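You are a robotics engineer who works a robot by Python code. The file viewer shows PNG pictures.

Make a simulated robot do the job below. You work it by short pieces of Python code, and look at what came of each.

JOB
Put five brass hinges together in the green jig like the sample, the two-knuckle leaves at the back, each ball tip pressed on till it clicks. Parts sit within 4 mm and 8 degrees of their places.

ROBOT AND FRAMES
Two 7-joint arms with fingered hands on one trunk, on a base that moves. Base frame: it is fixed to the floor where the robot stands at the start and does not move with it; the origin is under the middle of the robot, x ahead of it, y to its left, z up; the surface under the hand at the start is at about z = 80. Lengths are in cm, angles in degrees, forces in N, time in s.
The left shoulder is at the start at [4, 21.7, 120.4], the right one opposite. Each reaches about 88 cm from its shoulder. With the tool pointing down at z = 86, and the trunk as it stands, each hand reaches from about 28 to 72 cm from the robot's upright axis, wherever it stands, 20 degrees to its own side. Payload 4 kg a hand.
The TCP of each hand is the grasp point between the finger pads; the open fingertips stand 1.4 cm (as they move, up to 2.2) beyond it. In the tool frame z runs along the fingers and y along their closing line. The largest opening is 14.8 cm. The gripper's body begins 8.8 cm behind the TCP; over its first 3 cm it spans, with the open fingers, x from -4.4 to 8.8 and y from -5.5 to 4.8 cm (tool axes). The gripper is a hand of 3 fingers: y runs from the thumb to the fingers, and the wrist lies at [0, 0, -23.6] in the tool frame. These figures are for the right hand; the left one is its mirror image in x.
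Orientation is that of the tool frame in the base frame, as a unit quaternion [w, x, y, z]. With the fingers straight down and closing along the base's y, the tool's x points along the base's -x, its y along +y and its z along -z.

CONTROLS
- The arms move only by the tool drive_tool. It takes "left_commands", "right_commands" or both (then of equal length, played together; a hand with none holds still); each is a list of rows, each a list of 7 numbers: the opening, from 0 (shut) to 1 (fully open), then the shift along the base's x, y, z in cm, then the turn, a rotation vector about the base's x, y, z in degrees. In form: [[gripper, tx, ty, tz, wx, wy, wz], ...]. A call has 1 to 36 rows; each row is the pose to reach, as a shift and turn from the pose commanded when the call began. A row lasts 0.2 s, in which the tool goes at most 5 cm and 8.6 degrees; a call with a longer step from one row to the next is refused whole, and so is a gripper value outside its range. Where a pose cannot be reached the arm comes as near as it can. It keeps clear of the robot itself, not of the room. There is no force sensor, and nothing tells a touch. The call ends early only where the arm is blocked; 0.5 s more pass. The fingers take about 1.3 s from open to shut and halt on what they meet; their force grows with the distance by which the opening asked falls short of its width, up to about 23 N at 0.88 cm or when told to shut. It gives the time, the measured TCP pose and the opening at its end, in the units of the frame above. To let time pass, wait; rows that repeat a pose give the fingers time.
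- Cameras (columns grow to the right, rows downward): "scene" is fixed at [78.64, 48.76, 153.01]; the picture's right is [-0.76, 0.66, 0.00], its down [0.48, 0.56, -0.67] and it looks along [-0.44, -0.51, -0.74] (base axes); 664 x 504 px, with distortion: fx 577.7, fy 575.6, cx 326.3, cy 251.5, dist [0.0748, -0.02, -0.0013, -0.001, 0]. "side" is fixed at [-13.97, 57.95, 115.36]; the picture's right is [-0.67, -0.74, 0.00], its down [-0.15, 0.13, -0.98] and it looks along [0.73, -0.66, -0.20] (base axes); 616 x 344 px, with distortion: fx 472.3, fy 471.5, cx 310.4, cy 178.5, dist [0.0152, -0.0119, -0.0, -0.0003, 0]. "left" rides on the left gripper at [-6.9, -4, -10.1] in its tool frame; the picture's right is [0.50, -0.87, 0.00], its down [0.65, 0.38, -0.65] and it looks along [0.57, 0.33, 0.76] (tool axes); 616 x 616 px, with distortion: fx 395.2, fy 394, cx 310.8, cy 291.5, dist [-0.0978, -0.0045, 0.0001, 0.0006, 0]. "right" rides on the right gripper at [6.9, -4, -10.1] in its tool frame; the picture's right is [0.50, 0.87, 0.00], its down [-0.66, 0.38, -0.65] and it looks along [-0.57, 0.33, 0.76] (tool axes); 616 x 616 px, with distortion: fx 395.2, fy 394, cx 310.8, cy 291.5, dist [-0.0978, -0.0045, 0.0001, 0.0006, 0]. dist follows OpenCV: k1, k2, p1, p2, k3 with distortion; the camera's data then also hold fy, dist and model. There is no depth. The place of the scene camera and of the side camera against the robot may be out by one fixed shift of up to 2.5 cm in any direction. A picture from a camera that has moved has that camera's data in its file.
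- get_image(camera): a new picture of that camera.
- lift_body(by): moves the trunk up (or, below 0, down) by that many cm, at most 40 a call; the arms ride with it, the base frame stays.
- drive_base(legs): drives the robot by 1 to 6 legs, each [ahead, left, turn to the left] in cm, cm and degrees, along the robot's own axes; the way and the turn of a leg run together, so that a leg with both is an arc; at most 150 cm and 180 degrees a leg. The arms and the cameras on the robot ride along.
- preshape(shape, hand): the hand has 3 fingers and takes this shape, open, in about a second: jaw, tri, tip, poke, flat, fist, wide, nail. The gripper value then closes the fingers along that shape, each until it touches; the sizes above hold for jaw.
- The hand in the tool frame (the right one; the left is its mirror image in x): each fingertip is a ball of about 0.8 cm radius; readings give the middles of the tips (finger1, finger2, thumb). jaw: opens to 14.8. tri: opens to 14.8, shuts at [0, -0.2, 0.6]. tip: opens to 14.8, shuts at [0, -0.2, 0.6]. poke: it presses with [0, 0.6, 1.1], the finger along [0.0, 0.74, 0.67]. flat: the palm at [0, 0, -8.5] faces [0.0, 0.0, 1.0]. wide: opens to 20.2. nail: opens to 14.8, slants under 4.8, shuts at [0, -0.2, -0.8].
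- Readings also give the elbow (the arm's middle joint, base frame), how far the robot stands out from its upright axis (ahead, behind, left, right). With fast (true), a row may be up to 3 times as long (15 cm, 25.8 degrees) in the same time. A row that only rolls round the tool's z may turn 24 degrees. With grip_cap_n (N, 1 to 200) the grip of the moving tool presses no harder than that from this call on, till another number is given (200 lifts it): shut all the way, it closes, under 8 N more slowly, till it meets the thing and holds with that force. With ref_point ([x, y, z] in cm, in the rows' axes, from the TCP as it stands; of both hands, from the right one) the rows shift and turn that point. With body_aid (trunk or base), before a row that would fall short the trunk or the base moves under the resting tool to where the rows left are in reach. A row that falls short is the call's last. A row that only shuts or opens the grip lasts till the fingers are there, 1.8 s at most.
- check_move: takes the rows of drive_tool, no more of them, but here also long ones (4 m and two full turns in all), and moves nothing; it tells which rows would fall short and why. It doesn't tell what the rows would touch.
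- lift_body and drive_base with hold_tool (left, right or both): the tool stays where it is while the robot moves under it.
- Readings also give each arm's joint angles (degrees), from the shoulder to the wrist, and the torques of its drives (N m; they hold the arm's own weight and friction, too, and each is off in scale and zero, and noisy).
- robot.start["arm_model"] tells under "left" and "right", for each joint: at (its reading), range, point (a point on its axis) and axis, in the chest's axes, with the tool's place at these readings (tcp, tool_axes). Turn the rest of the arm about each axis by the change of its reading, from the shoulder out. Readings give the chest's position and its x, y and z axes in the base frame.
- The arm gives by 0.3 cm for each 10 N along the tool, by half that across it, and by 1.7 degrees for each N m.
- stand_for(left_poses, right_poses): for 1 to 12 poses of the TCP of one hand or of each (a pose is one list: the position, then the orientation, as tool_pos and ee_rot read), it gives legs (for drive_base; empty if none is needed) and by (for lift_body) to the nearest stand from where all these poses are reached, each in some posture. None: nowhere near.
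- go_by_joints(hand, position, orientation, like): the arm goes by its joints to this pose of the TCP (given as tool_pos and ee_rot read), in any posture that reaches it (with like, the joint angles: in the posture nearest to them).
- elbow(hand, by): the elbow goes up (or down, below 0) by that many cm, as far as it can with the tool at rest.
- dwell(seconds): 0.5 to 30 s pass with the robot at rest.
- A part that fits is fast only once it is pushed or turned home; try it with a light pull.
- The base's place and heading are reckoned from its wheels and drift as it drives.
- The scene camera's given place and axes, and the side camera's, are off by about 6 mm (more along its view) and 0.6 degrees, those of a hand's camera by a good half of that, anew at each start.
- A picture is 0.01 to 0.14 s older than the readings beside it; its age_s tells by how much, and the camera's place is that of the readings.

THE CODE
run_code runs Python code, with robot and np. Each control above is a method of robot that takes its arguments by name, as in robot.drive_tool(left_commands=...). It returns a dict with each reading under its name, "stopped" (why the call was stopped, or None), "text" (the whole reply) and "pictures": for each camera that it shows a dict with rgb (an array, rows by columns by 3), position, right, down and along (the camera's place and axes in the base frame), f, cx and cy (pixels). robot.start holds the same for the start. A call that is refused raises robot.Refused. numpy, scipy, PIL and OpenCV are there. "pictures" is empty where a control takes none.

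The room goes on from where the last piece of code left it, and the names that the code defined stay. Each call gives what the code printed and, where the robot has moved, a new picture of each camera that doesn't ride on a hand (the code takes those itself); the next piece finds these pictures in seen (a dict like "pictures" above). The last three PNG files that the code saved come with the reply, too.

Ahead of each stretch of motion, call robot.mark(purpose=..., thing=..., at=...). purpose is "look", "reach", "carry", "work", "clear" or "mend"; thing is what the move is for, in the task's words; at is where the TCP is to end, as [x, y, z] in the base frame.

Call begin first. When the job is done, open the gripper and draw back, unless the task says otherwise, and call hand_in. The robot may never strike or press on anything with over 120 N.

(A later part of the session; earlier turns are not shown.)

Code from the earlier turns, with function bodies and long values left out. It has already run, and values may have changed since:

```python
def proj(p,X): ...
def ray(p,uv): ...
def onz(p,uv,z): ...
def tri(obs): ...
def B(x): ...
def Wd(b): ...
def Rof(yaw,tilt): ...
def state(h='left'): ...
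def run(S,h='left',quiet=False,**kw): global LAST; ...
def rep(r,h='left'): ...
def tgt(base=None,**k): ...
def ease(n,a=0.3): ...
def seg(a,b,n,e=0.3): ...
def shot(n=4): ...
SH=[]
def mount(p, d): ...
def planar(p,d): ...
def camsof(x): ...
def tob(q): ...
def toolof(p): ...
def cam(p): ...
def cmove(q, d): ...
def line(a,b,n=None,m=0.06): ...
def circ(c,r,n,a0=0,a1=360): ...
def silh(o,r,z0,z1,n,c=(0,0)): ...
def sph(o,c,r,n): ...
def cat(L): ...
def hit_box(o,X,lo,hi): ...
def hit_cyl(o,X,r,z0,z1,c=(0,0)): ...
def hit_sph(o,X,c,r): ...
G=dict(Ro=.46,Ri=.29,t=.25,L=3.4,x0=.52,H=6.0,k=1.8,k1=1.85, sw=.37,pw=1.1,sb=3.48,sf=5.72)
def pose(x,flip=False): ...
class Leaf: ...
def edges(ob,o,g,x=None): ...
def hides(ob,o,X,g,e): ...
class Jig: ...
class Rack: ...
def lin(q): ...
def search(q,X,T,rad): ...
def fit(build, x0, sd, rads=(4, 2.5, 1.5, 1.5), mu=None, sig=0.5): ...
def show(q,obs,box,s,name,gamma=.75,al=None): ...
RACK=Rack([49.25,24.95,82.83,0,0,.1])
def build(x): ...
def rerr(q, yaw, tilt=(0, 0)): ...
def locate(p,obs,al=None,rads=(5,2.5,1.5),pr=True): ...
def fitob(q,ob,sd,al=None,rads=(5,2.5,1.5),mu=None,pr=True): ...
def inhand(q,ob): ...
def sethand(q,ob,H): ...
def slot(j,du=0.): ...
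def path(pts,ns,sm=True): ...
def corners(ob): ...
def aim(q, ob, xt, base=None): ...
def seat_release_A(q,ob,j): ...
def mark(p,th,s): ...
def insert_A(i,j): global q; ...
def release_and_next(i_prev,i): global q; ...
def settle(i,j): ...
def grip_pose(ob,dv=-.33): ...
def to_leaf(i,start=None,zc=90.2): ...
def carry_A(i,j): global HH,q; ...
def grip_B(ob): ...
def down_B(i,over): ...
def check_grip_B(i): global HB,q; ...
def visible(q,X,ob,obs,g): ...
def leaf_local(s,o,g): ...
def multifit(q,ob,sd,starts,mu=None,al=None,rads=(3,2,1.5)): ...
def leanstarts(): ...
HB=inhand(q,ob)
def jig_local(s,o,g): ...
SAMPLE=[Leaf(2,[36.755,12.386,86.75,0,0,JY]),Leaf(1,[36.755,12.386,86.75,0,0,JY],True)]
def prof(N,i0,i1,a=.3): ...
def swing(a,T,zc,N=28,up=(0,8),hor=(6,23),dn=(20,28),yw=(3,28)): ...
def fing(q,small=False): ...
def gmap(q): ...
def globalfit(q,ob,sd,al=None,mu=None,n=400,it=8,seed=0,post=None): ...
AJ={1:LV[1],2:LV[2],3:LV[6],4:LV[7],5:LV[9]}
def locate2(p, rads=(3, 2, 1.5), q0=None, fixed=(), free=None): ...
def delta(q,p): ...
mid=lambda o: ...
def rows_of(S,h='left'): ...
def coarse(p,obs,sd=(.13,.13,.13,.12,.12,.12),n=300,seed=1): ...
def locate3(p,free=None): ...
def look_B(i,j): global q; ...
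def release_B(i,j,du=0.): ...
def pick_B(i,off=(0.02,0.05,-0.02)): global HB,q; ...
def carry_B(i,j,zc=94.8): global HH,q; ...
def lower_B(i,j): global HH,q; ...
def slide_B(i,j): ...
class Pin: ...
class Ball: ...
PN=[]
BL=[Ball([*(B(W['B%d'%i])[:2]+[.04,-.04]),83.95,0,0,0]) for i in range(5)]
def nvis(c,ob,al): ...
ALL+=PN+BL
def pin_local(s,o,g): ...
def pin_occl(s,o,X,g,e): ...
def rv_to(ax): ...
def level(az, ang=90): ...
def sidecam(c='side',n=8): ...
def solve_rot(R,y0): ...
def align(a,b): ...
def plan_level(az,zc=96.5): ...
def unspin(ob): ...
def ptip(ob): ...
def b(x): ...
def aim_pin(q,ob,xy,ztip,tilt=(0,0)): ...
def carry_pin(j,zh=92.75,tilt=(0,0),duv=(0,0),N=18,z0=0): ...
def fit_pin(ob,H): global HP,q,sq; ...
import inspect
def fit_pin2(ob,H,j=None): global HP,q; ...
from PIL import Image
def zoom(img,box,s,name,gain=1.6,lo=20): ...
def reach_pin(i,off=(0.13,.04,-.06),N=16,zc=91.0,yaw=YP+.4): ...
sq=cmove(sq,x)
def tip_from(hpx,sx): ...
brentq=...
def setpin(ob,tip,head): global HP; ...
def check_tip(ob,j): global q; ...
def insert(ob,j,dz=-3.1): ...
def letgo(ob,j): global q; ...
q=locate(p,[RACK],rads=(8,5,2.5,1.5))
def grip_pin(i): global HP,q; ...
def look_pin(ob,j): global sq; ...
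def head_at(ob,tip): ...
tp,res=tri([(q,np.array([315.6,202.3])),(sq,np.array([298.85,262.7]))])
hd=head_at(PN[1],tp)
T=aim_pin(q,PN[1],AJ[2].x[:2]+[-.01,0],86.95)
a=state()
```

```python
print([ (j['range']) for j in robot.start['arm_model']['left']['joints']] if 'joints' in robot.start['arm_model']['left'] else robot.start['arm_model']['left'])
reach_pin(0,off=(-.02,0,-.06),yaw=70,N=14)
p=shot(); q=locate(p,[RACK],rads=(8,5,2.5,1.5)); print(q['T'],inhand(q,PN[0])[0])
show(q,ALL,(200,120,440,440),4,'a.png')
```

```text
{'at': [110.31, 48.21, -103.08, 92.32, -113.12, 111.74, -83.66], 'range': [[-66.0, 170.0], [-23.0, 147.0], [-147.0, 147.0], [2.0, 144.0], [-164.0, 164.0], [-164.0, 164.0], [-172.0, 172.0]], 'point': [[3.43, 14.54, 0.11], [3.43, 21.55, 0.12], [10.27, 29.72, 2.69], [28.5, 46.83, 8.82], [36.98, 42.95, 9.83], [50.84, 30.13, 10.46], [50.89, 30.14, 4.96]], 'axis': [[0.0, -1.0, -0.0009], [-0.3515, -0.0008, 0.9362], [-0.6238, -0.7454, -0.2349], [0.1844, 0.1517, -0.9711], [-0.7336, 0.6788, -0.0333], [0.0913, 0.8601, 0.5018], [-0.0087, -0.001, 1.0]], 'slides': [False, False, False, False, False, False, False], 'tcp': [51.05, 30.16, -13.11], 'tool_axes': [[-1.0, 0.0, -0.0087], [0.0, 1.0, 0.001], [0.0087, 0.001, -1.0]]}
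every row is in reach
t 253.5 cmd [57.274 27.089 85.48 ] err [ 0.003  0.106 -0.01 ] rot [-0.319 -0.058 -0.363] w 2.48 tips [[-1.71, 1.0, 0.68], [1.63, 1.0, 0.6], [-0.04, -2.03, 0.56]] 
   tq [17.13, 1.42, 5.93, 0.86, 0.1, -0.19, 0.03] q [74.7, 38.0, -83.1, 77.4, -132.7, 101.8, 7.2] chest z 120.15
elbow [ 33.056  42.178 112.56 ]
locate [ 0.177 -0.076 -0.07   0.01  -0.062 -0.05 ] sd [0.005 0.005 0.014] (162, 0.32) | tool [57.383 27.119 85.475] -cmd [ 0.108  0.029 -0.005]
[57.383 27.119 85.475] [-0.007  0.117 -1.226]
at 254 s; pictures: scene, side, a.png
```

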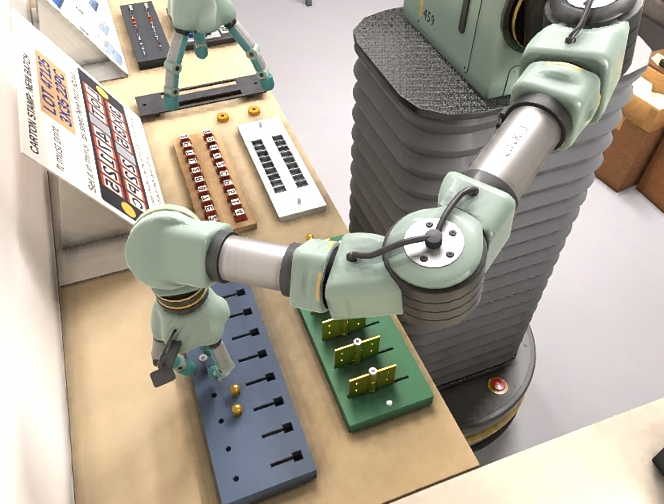

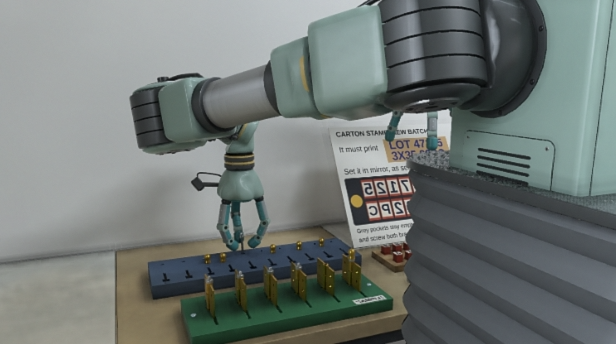

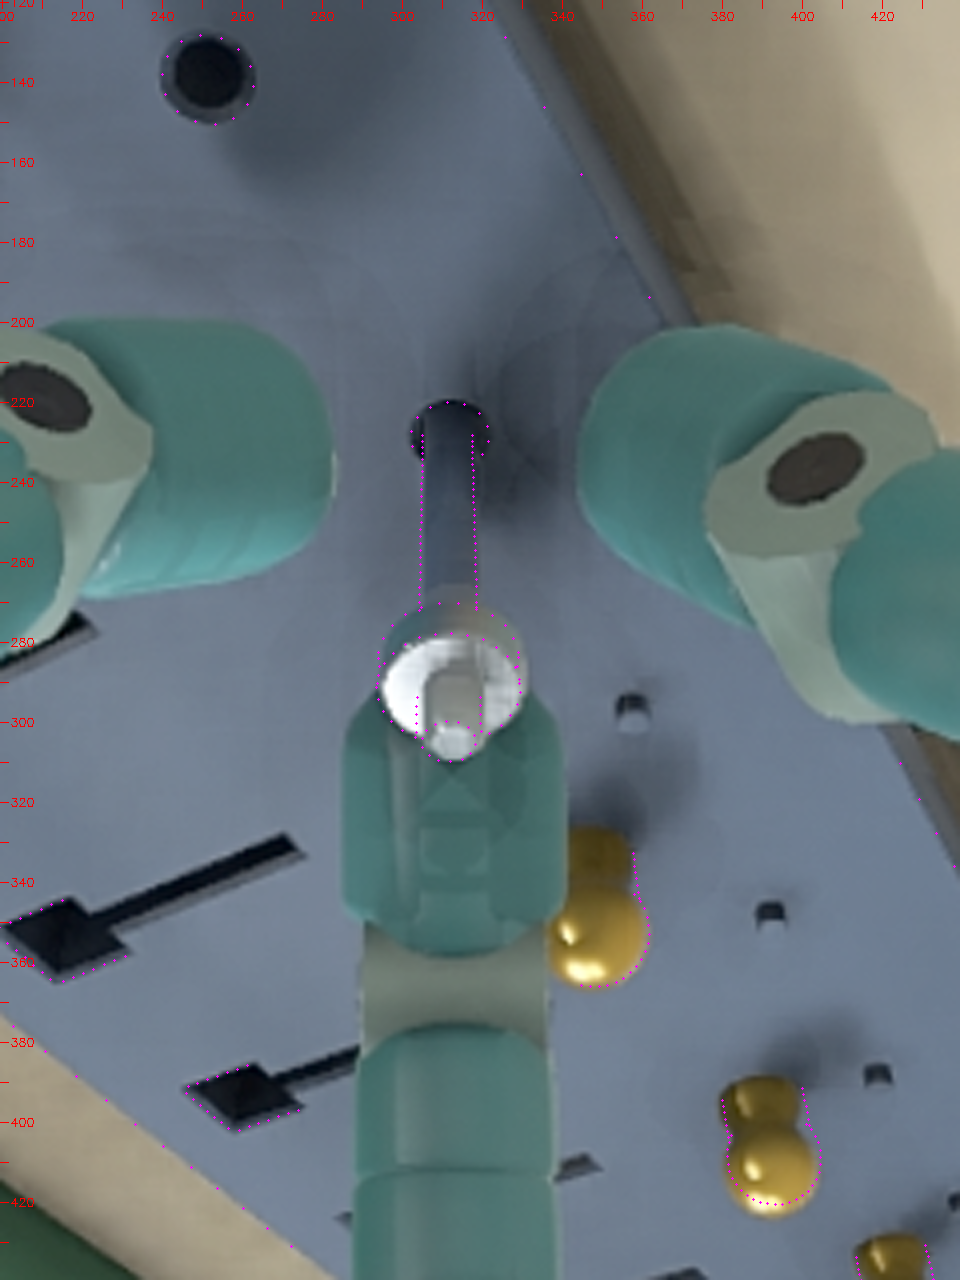

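```python
grip_pin(0)
```

```text
t 255.3 cmd [57.274 27.089 85.48 ] err [-0.016  0.099 -0.04 ] rot [-0.319 -0.058 -0.363] w 0.16 tips [[-0.55, 0.3, 0.6], [0.77, 0.54, 0.65], [0.02, -0.95, 0.63]] 
   tq [17.46, 1.9, 6.0, 1.05, 0.17, -0.08, -0.03] q [74.6, 38.0, -83.1, 77.4, -132.7, 101.8, 7.2] chest z 120.15
locate [ 0.158 -0.03  -0.114 -0.037 -0.138  0.227] sd [0.008 0.006 0.016] (130, 0.33) | tool [57.344 27.158 85.4  ] -cmd [ 0.07   0.069 -0.08 ]
fit [57.401 26.914 86.699  1.189 -0.468  0.   ] sd [0.006 0.01  0.01  0.717 0.409 0.001] (72, 0.75) score 58 of 93
[ 0.254 -0.059 -1.297] [-0.028 -0.006  1.   ] [57.264 27.134 86.701 -1.69   0.378  0.   ]
at 255 s; pictures: scene, side, a.png
```

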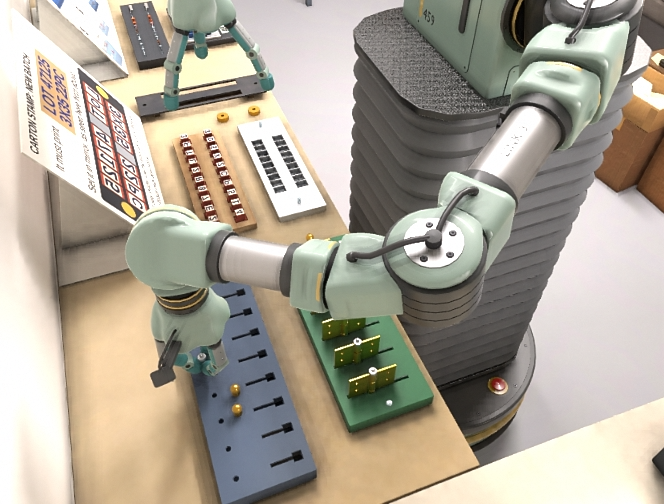

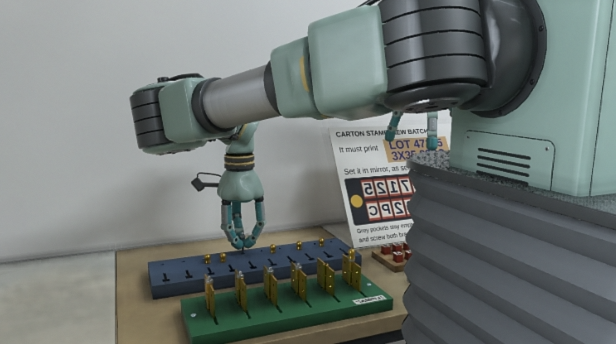

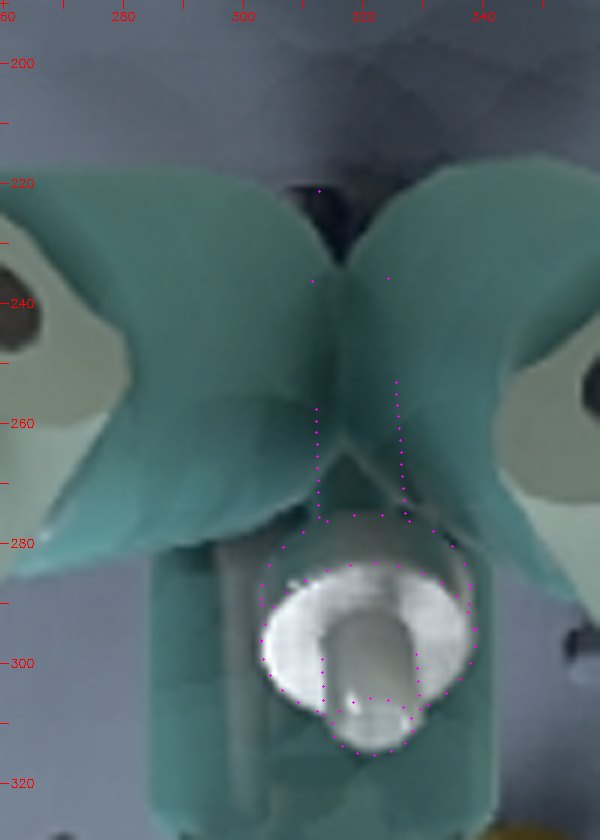

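```python
PN[0].x[3:]=[1.0,0,0]; HP=inhand(q,PN[0])
carry_pin(1,zh=92.4,duv=(-.03,.1),N=17)
look_pin(PN[0],1)
```

```text
t 259.0 cmd [36.761 17.516 92.4  ] err [-0.267  0.18   0.11 ] rot [-0.058  0.319 -0.254] w 0.24 tips [[-0.55, 0.3, 0.6], [0.79, 0.5, 0.51], [0.02, -0.95, 0.63]] 
   tq [12.77, 1.08, 5.33, 1.28, 0.09, -0.15, 0.01] q [75.3, 43.4, -80.1, 131.6, -138.7, 119.3, 45.9] chest z 120.07
locate [ 0.131  0.037  0.066 -0.069 -0.076  0.056] (508, 0.34) | tool [36.752 17.593 92.422] -cmd [-0.009  0.077  0.022]
   leaf 2 slot 1 [ 0.049  0.026 86.757 -1.197 -0.014 -0.082]
   leaf 2 slot 2 [ 0.031  0.024 86.759 -0.204  0.02   0.101]
   leaf 1 slot 1 [ 0.137 -0.006 86.759  0.877 -0.045 -0.372]
expected [36.816 17.342 93.719  1.269  0.325 -0.   ] tip [36.782 17.476 87.671]
fit [36.781 17.343 93.655  0.663  1.332  0.   ] sd [0.016 0.03  0.038 0.168 0.103 0.001] (97, 0.62) score 80 of 125
in hand [ 0.253 -0.024 -1.232] [-0.014  0.02   1.   ] tip [36.64  17.413 87.607] tool [36.752 17.593 92.422]
[-0.039  0.014  0.028  0.016 -0.014 -0.023]
side px: hole [[325.076 263.748]] tip [[325.472 259.39 ]] collar [[325.917 226.825]] hand px tip [[313.012 201.417]] hole [36.786 17.412 86.757 -1.197 -0.014  0.131]
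cols from 319
244 [ 18  34  36  28  15   6   2  -1  -8 -14 -17 -18 -18]
245 [ 13  26  28  21  11   5   2   0  -7 -14 -17 -18 -18]
246 [  1   8  10   5   1   0   1   0  -7 -13 -17 -18 -18]
247 [-10  -8  -7  -8  -8  -5   0   0  -7 -13 -16 -18 -18]
248 [-17 -16 -16 -16 -13  -7   0   0  -6 -13 -17 -18 -18]
249 [-18 -19 -18 -17 -14  -7   0   2  -5 -12 -16 -18 -18]
250 [-18 -19 -19 -17 -13  -7   1   2  -3 -12 -16 -17 -18]
251 [-18 -18 -18 -17 -12  -5   2   3  -2 -11 -16 -17 -17]
252 [-18 -18 -17 -17 -12  -5   1   3  -2 -10 -14 -17 -17]
253 [-18 -17 -18 -16 -13  -6   2   4   0  -8 -14 -15 -16]
254 [-17 -17 -17 -17 -14  -7   2   6   3  -5 -11 -13 -15]
255 [-17 -18 -18 -17 -13  -7   0   6   5  -2  -8 -11 -12]
256 [-14 -15 -17 -17 -14  -8   0   5   4  -2  -7 -10 -11]
257 [ -5 -11 -14 -16 -15 -10  -3   1  -2  -7 -10 -13 -13]
258 [  9   0  -8 -14 -15 -12  -7  -5  -9 -12 -15 -15 -16]
259 [ 20  14   3  -7 -11 -12 -11  -9 -12 -14 -15 -16 -15]
260 [ 26  24  17   7  -2  -8 -10 -11 -11 -13 -13 -12 -13]
261 [ 27  30  28  22  13   3  -4  -7  -8  -9 -11 -10 -10]
hand from 308 195
[[251 254 220 132  70  54  53  53  52  55  60]
 [232 255 254 236 158 103  74  74  76  92 120]
 [167 238 254 254 246 232 180 173 156 160 213]
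 [ 83 144 218 251 254 251 243 244 241 240 250]
 [ 55  74 127 191 233 242 248 253 254 253 251]
 [ 55  51  67 103 136 150 157 189 208 190 158]
 [ 56  53  52  53  58  66  67 101 121  99  60]
 [ 56  54  54  55  61  66  64  62  60  54  52]
 [ 58  57  57  62  74  78  78  74  65  57  55]
 [ 60  59  61  71  80  80  82  81  77  67  56]
 [ 60  65  72  78  82  83  84  83  82  78  70]
 [ 61  67  74  79  81  81  82  82  81  81  77]]
at 259 s; pictures: scene, side, a.png, b.png
```

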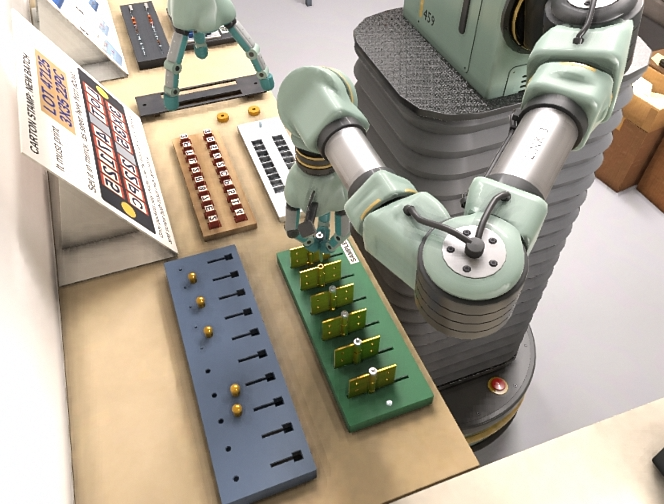

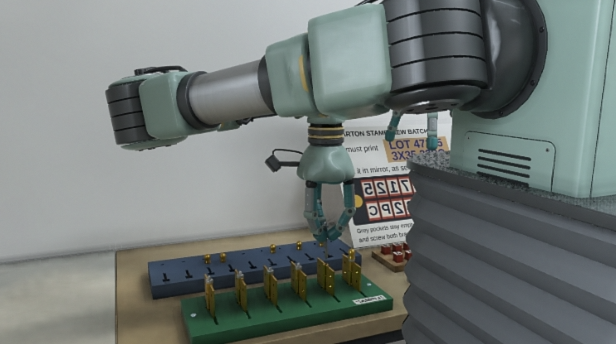

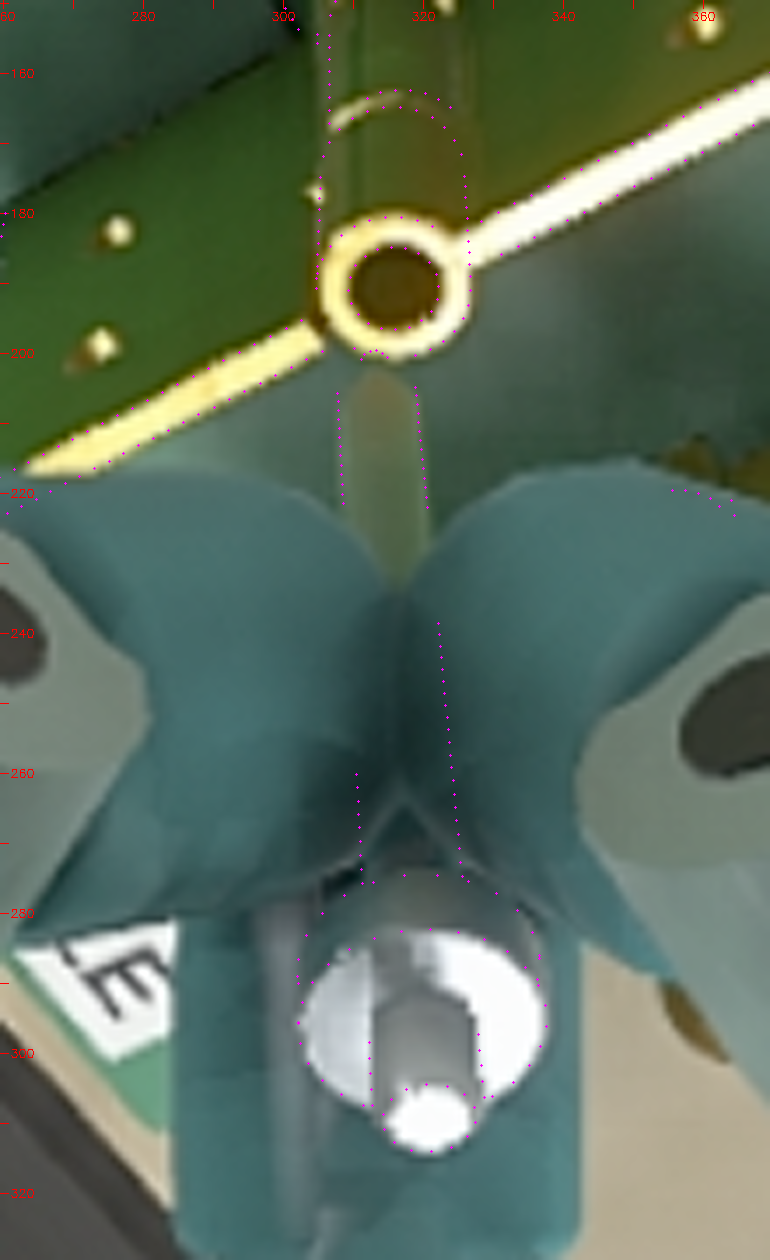

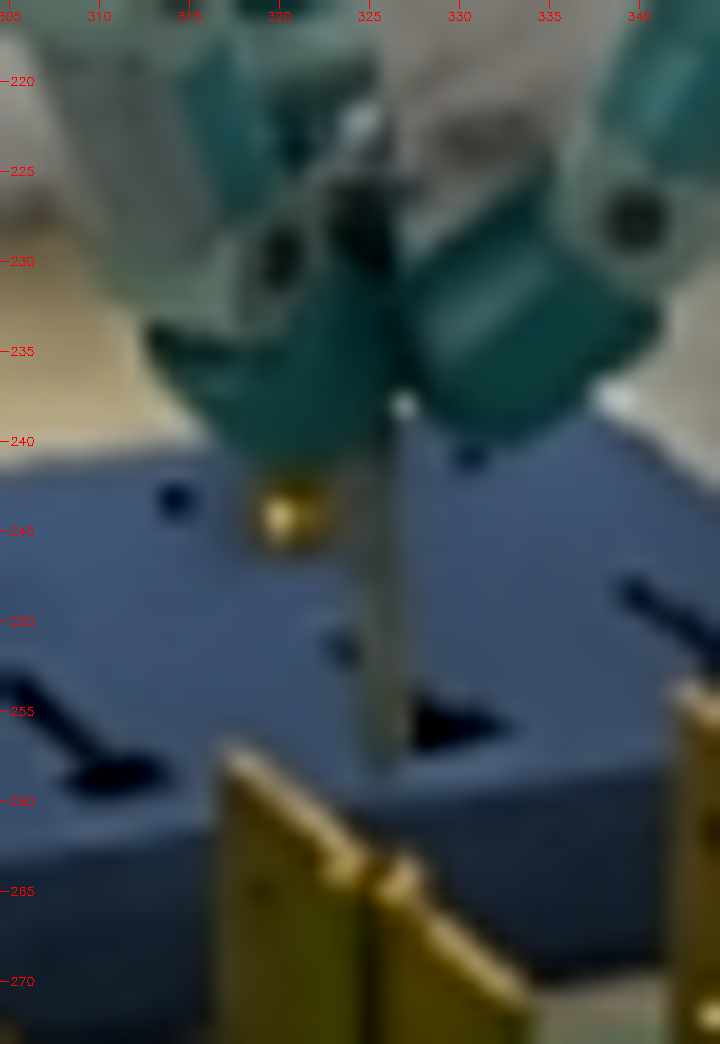

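```python
tp,res=tri([(q,np.array([313.6,203.9])),(sq,np.array([325.75,258.3]))]); print(tp,res,tip_from([313.6,203.9],325.75))
hd=head_at(PN[0],tp); print(hd,proj(sq,hd))
setpin(PN[0],tp,hd)
T=aim_pin(q,PN[0],AJ[1].x[:2]+[0,0],86.95); print(T)
a=state(); mark("carry","pin",tgt(T,dz=-3.3))
run([a+(T-a)*f for f in (.35,.8,1)])
check_tip(PN[0],1)
```

```text
[36.646 17.37  87.785] [array([0.1, 0.3]), array([-0.1,  0.1])] [36.639 17.363 87.744]
[36.853 17.482 93.831] [[325.026 224.392]]
[36.853 17.482 93.831 -1.061  1.959  0.   ] [ 0.115 -0.096 -1.409] [0.016 0.031 0.999]
[36.742 17.472 91.569 70.05   1.061 -1.959  0.   ]
t 260.1 cmd [36.742 17.472 91.569] err [-0.185  0.023  0.151] rot [-0.322  0.201 -0.257] w 0.27 tips [[-0.55, 0.3, 0.6], [0.98, 0.53, 0.4], [0.02, -0.95, 0.63]] 
   tq [12.67, 1.13, 4.98, 1.33, 0.08, 0.03, 0.03] q [74.9, 43.0, -81.8, 132.8, -142.0, 119.1, 47.6] chest z 120.07
locate [ 0.147 -0.048 -0.009 -0.139 -0.044  0.046] (478, 0.32) | tool [36.789 17.541 91.587] -cmd [0.047 0.069 0.018]
   leaf 2 slot 1 [ 0.053  0.028 86.759  0.316  0.006 -0.073]
   leaf 2 slot 2 [ 0.02   0.022 86.759 -0.363 -0.001  0.171]
   leaf 1 slot 1 [ 0.068  0.026 86.759  0.74  -0.031  1.354]
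tip [36.838 17.387 86.947] hole [36.79  17.414 86.759] off [ 0.048 -0.027  0.187]
side px [[325.099 262.59 ]] [[325.056 263.731]]
at 260 s; pictures: scene, side, b.png, a.png
```

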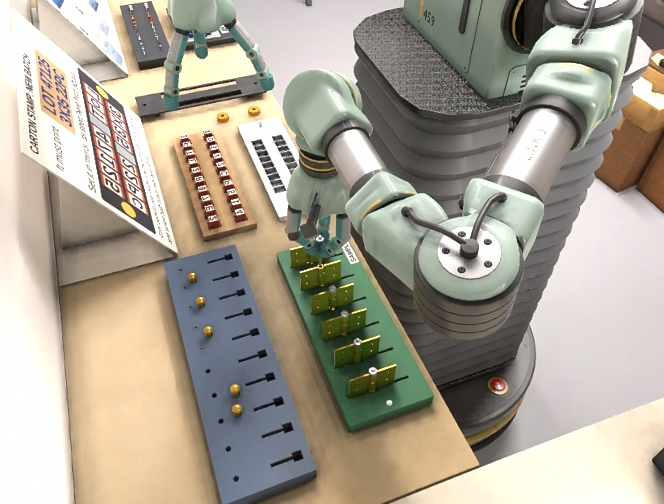

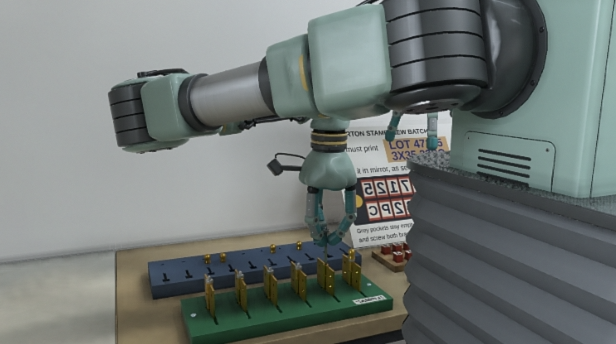

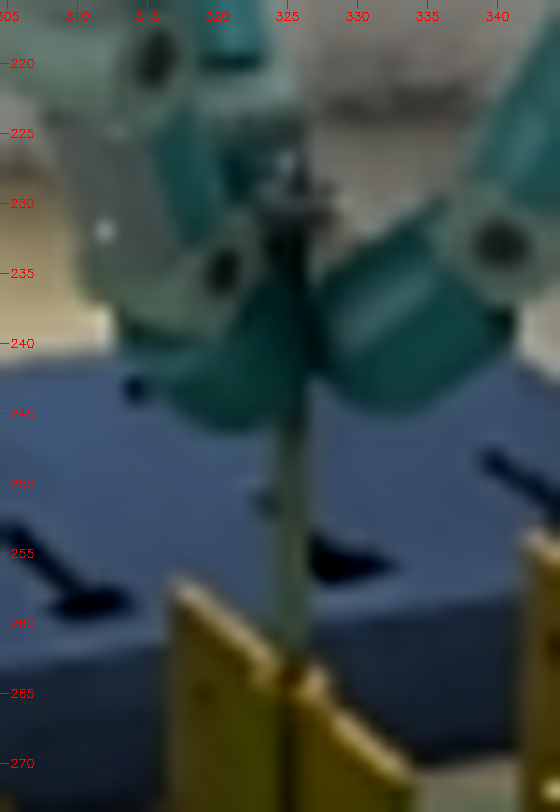

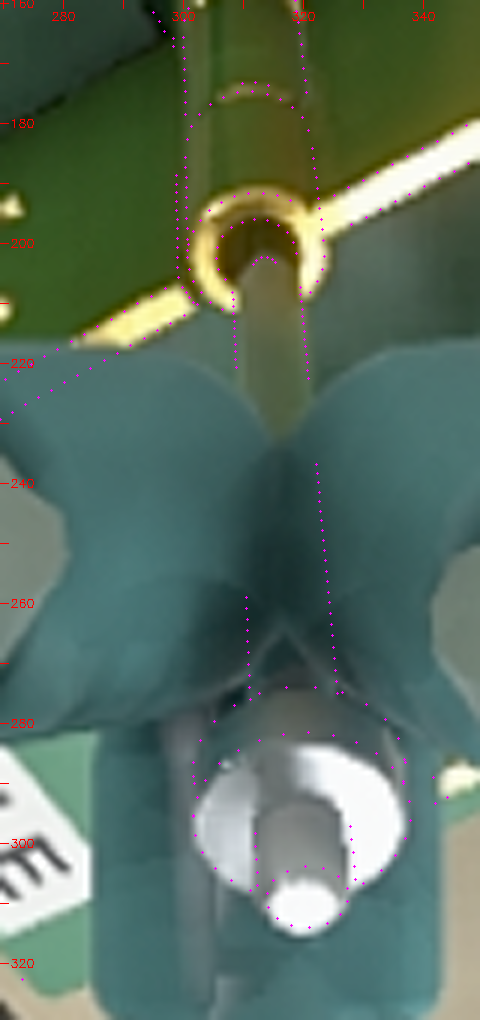

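```python
a=state(); b=tgt(a,du=-.07,dv=.02); T=tgt(b,dz=-3.25); mark("work","pin",T)
run([b+(T-b)*f for f in (.04,.15,.34,.6,.85,1)])
check_tip(PN[0],1)
```

```text
t 261.7 cmd [36.672 17.492 88.319] err [-0.154 -0.033  0.041] rot [-0.325  0.199 -0.098] w 0.27 tips [[-0.55, 0.3, 0.6], [0.98, 0.53, 0.4], [0.02, -0.95, 0.63]] 
   tq [12.48, 1.54, 5.06, 1.37, 0.1, -0.14, 0.03] q [71.0, 43.0, -84.1, 131.6, -145.8, 116.1, 48.2] chest z 120.07
locate [ 0.118 -0.09   0.032 -0.065  0.046  0.146] (414, 0.32) | tool [36.695 17.542 88.315] -cmd [ 0.022  0.05  -0.004]
   leaf 2 slot 1 [ 0.06   0.046 86.758 -1.276 -0.04  -0.318]
   leaf 2 slot 2 [ 0.032  0.046 86.76  -0.275 -0.009  0.095]
   leaf 1 slot 2 [ 0.013  0.044 86.761  0.077 -0.031  0.338]
tip [36.737 17.389 83.675] hole [36.797 17.432 86.758] off [-0.06  -0.043 -3.083]
side px [[325.108 280.551]] [[324.947 263.74 ]]
at 262 s; pictures: scene, side, b.png, a.png
```

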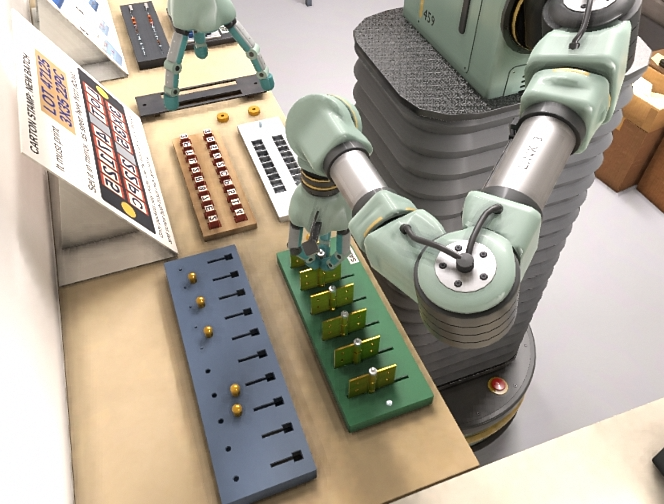

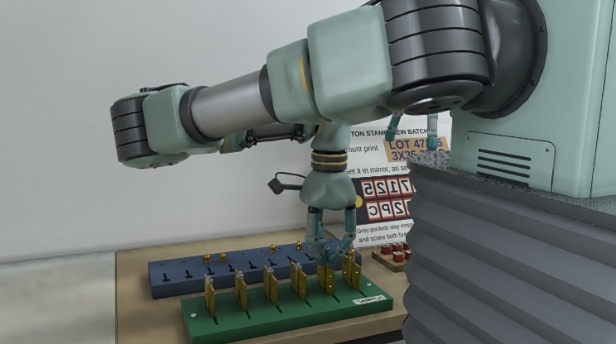

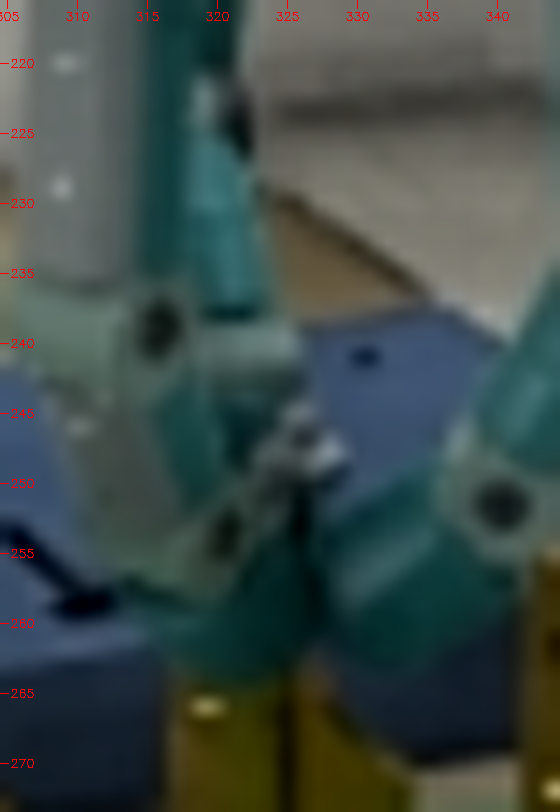

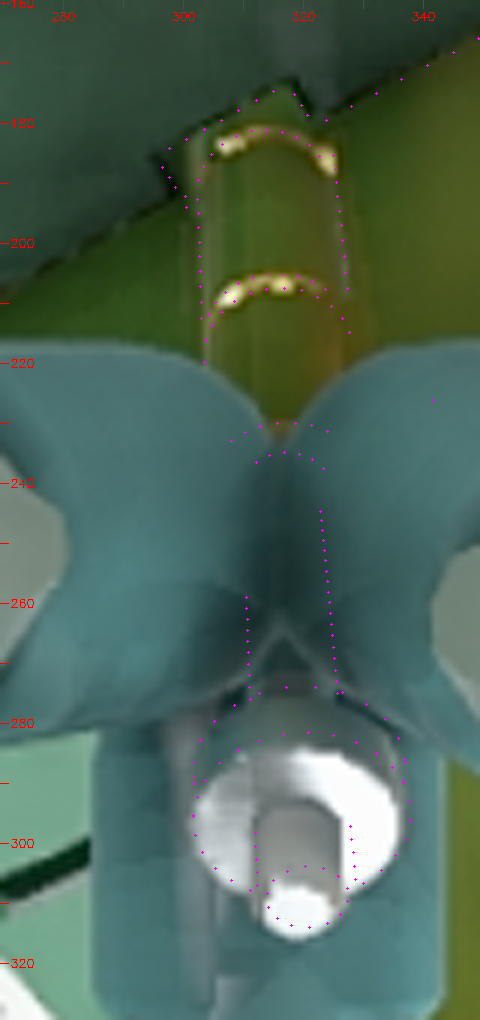

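```python
letgo(PN[0],1)
Image.fromarray(SH[-1]['rgb'][180:480,200:500]).resize((1050,1050),Image.LANCZOS).save('c.png')
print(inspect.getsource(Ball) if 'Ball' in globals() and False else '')
print([ (type(o).__name__,getattr(o,'x',None)) for o in (SAMPLE if isinstance(SAMPLE,list) else [SAMPLE])])
print([b.x for b in BL])
```

```text
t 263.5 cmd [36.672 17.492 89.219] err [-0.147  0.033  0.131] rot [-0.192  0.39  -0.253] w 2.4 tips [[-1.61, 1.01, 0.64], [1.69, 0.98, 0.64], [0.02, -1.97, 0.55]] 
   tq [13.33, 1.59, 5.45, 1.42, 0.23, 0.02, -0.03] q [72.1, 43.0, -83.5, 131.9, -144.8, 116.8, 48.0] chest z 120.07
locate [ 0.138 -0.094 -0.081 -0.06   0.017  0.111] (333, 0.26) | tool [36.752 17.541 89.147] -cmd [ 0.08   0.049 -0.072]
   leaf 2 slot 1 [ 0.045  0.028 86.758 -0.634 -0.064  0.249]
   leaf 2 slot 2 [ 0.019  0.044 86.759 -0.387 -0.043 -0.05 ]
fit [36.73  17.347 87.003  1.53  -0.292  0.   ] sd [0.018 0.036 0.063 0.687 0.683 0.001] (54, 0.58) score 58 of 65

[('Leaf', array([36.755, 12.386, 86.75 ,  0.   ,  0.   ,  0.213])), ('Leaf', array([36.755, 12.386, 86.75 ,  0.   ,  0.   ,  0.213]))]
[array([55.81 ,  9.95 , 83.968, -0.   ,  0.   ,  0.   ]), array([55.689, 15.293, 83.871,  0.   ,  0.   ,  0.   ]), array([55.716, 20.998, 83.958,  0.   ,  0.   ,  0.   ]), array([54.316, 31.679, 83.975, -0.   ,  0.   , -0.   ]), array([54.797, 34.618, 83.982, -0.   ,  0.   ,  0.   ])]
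at 264 s; pictures: scene, side, a.png, b.png, c.png
```

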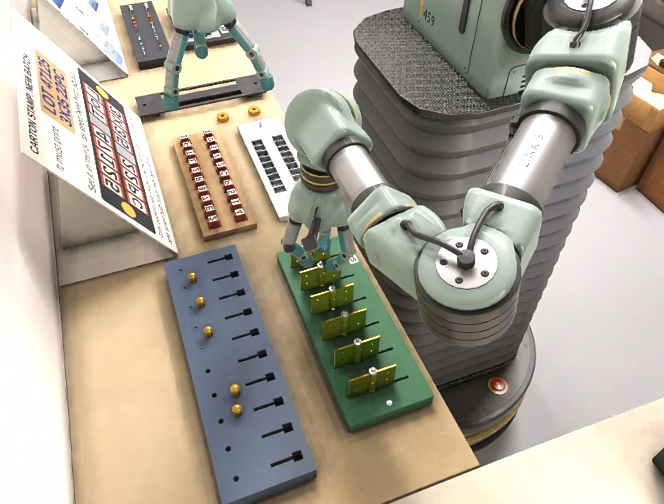

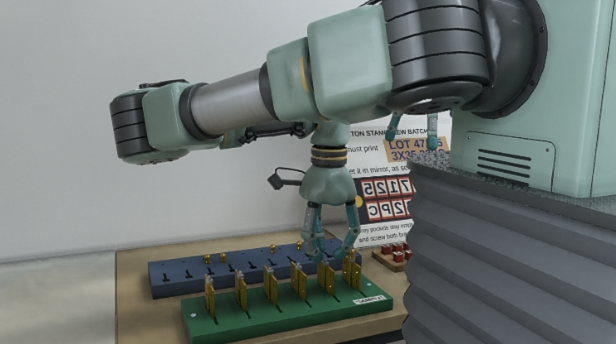

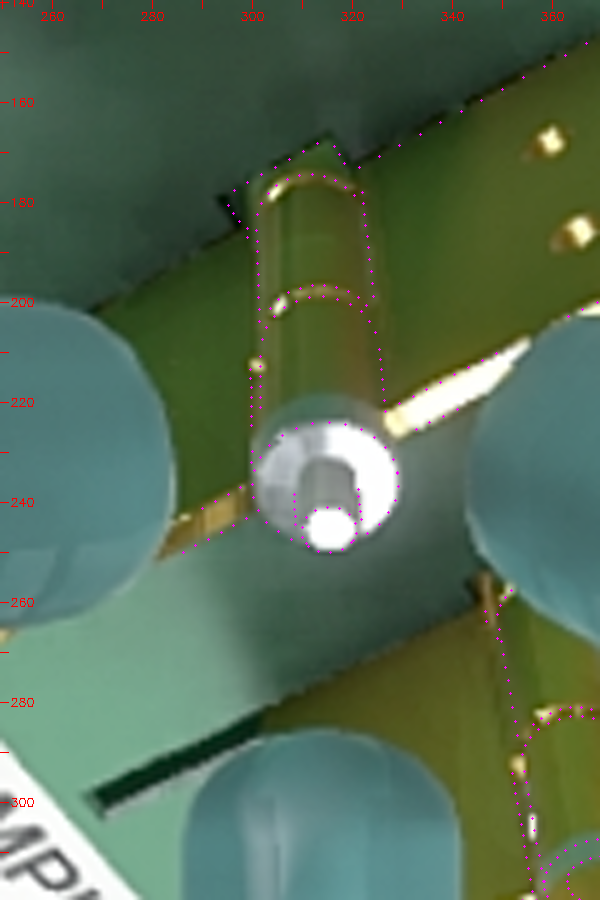

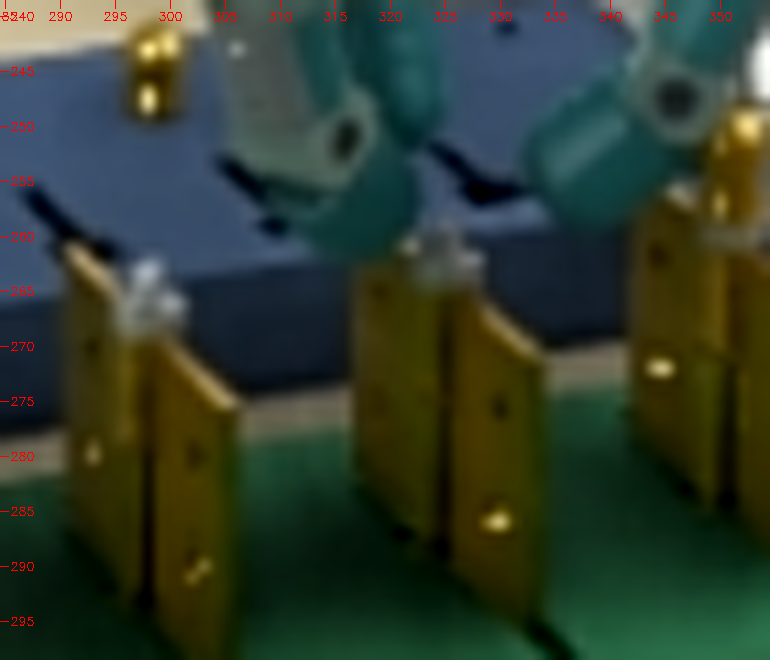

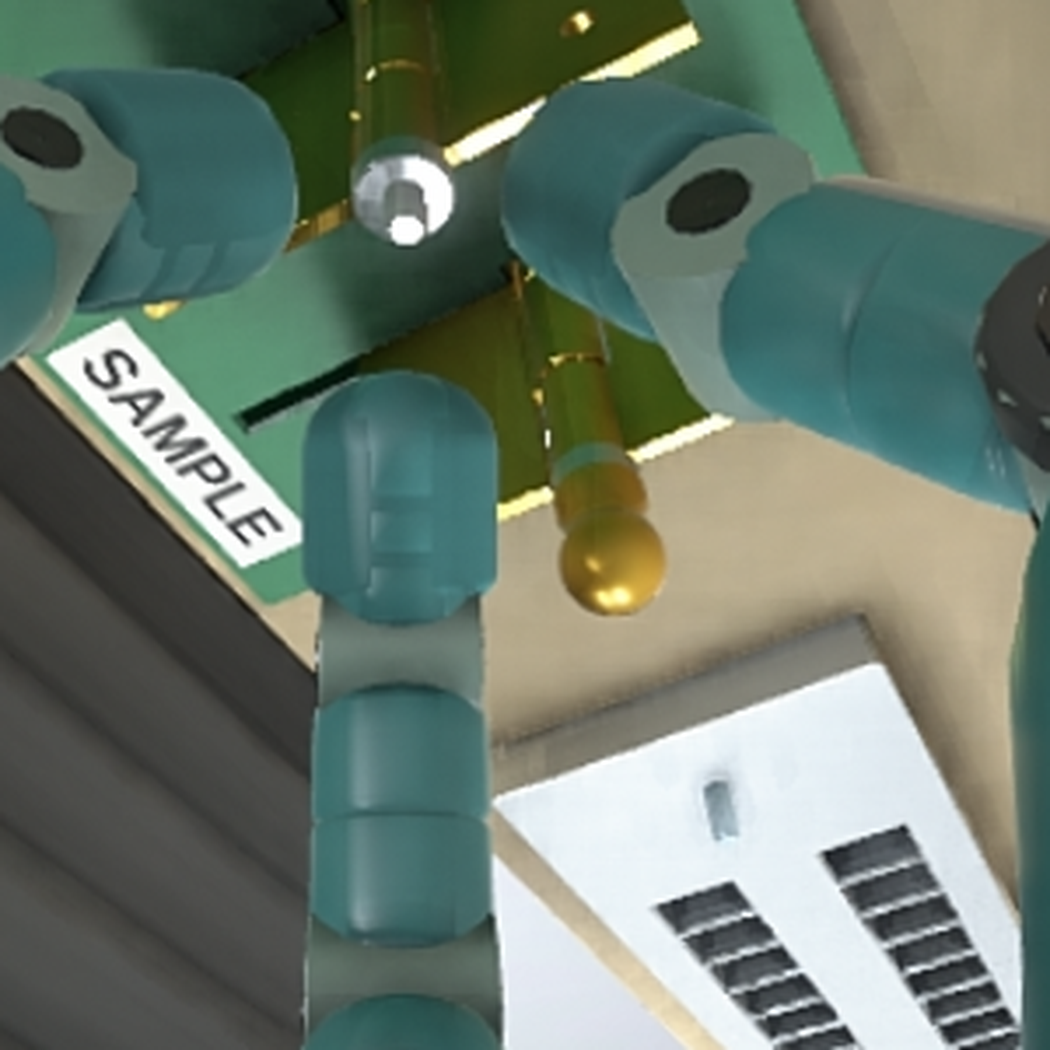

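```python
qj=q
idx=[i for i,s in enumerate(SH) if abs(B(np.array(s['position']))[0]-61)<3 and abs(B(np.array(s['position']))[1]-34)<1.5]; print(idx,len(SH))
print(SH[-1].keys())
qr=locate(SH[idx[-2]],[RACK],rads=(8,5,2.5,1.5))
zoom(qr['rgb'],(335,280,440,440),8,'a.png',gain=1.3,lo=0)
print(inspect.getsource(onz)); 
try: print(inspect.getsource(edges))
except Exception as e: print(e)
print(RACK.x, [k for k in dir(BL[0]) if not k.startswith('__')])
```

```text
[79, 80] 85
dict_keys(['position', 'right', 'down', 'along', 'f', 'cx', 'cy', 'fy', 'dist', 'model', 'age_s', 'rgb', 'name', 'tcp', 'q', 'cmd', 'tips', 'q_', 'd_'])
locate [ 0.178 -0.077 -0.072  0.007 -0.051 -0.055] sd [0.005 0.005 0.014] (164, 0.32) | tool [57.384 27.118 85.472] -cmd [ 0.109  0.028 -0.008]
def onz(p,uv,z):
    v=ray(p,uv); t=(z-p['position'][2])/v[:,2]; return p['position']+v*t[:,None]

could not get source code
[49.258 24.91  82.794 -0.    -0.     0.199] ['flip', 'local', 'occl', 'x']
at 264 s; pictures: a.png
```

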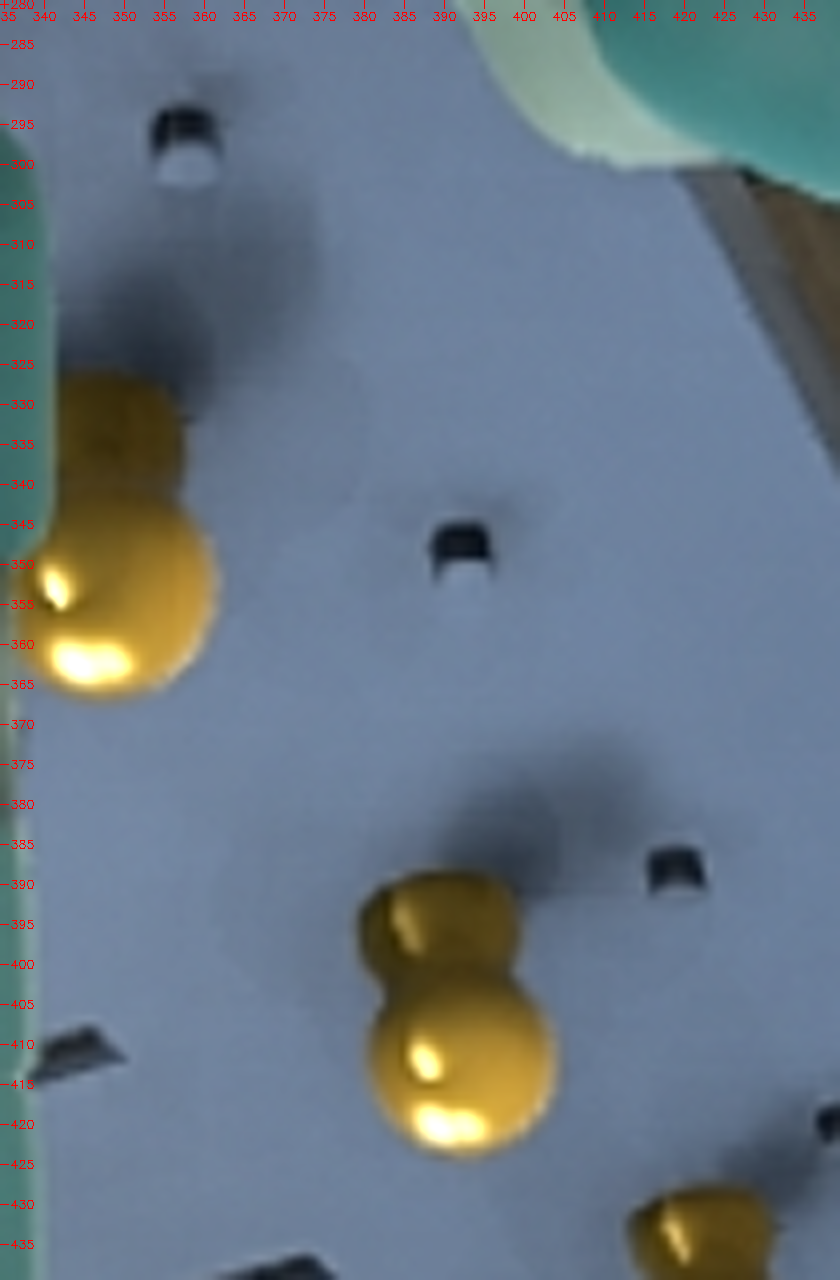

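```python
def reach_ball(i,off=(0.02,.03,-.04),N=14,zc=91.0,yaw=70,z=84.3,w=2.6,zo=87.6):
    ob=BL[i]; g=np.r_[np.array([ob.x[0],ob.x[1],z])-off,yaw,0,0,w/14.8]; over=tgt(g,z=zo); a=state()
    S=swing(a,over,max(zc,a[2]),N=N,up=(0,4),hor=(1,N),dn=(N-8,N),yw=(0,N))
    for s,f in zip(S,prof(N,0,min(N,6))): s[6]=a[6]+(g[6]-a[6])*f
    S=np.array(S); k=np.clip((np.arange(N)-(N-4))/3,0,1); S[:,2]-=k**2*.6
    S=list(S)+[tgt(g,dz=1.6),tgt(g,dz=.7),tgt(g,dz=.15),g]
    c=robot.check_move(left_commands=rows_of(S))['text']; print(c.split('\n')[0])
    if not c.startswith('every'): return
    mark("reach","ball tip",g); r=run(S); print('elbow',B(r['left_elbow']))
def look_ball_rack(i):
    global q,HB
    p=shot(); q=locate(p,[RACK],rads=(8,5,2.5,1.5)); ob=BL[i]; ob.x[2]=83.97; x0=ob.x.copy()
    globalfit(q,ob,[.15,.15,.005,.01,.01,.001],n=300); HB=inhand(q,ob); print('in hand',HB[0],'was',x0[:3])
    show(q,ALL,(250,190,370,320),7,'a.png')
reach_ball(0)
look_ball_rack(0)
```

```text
every row is in reach
t 267.9 cmd [55.79  9.92 84.34] err [-0.231 -0.032  0.19 ] rot [ 0.254 -0.036 -0.363] w 2.61 tips [[-1.82, 1.15, 0.61], [1.83, 1.08, 0.59], [0.01, -2.15, 0.63]] 
   tq [18.14, 0.77, 6.08, 1.58, 0.14, -0.06, -0.05] q [73.1, 19.9, -83.5, 78.4, -139.5, 105.8, 24.0] chest z 120.29
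elbow [ 37.72   31.472 110.34 ]
locate [ 0.119 -0.097 -0.174 -0.037 -0.096 -0.016] sd [0.006 0.011 0.011] (78, 0.45) | tool [55.784  9.847 84.248] -cmd [-0.006 -0.073 -0.092]
fit [55.788  9.942 83.971  0.     0.     0.   ] sd [0.006 0.007 0.005 0.01  0.01  0.001] (41, 0.3) score 36 of 49
in hand [-0.095 -0.003  0.278] was [55.81  9.95 83.97]
at 268 s; pictures: scene, side, a.png
```

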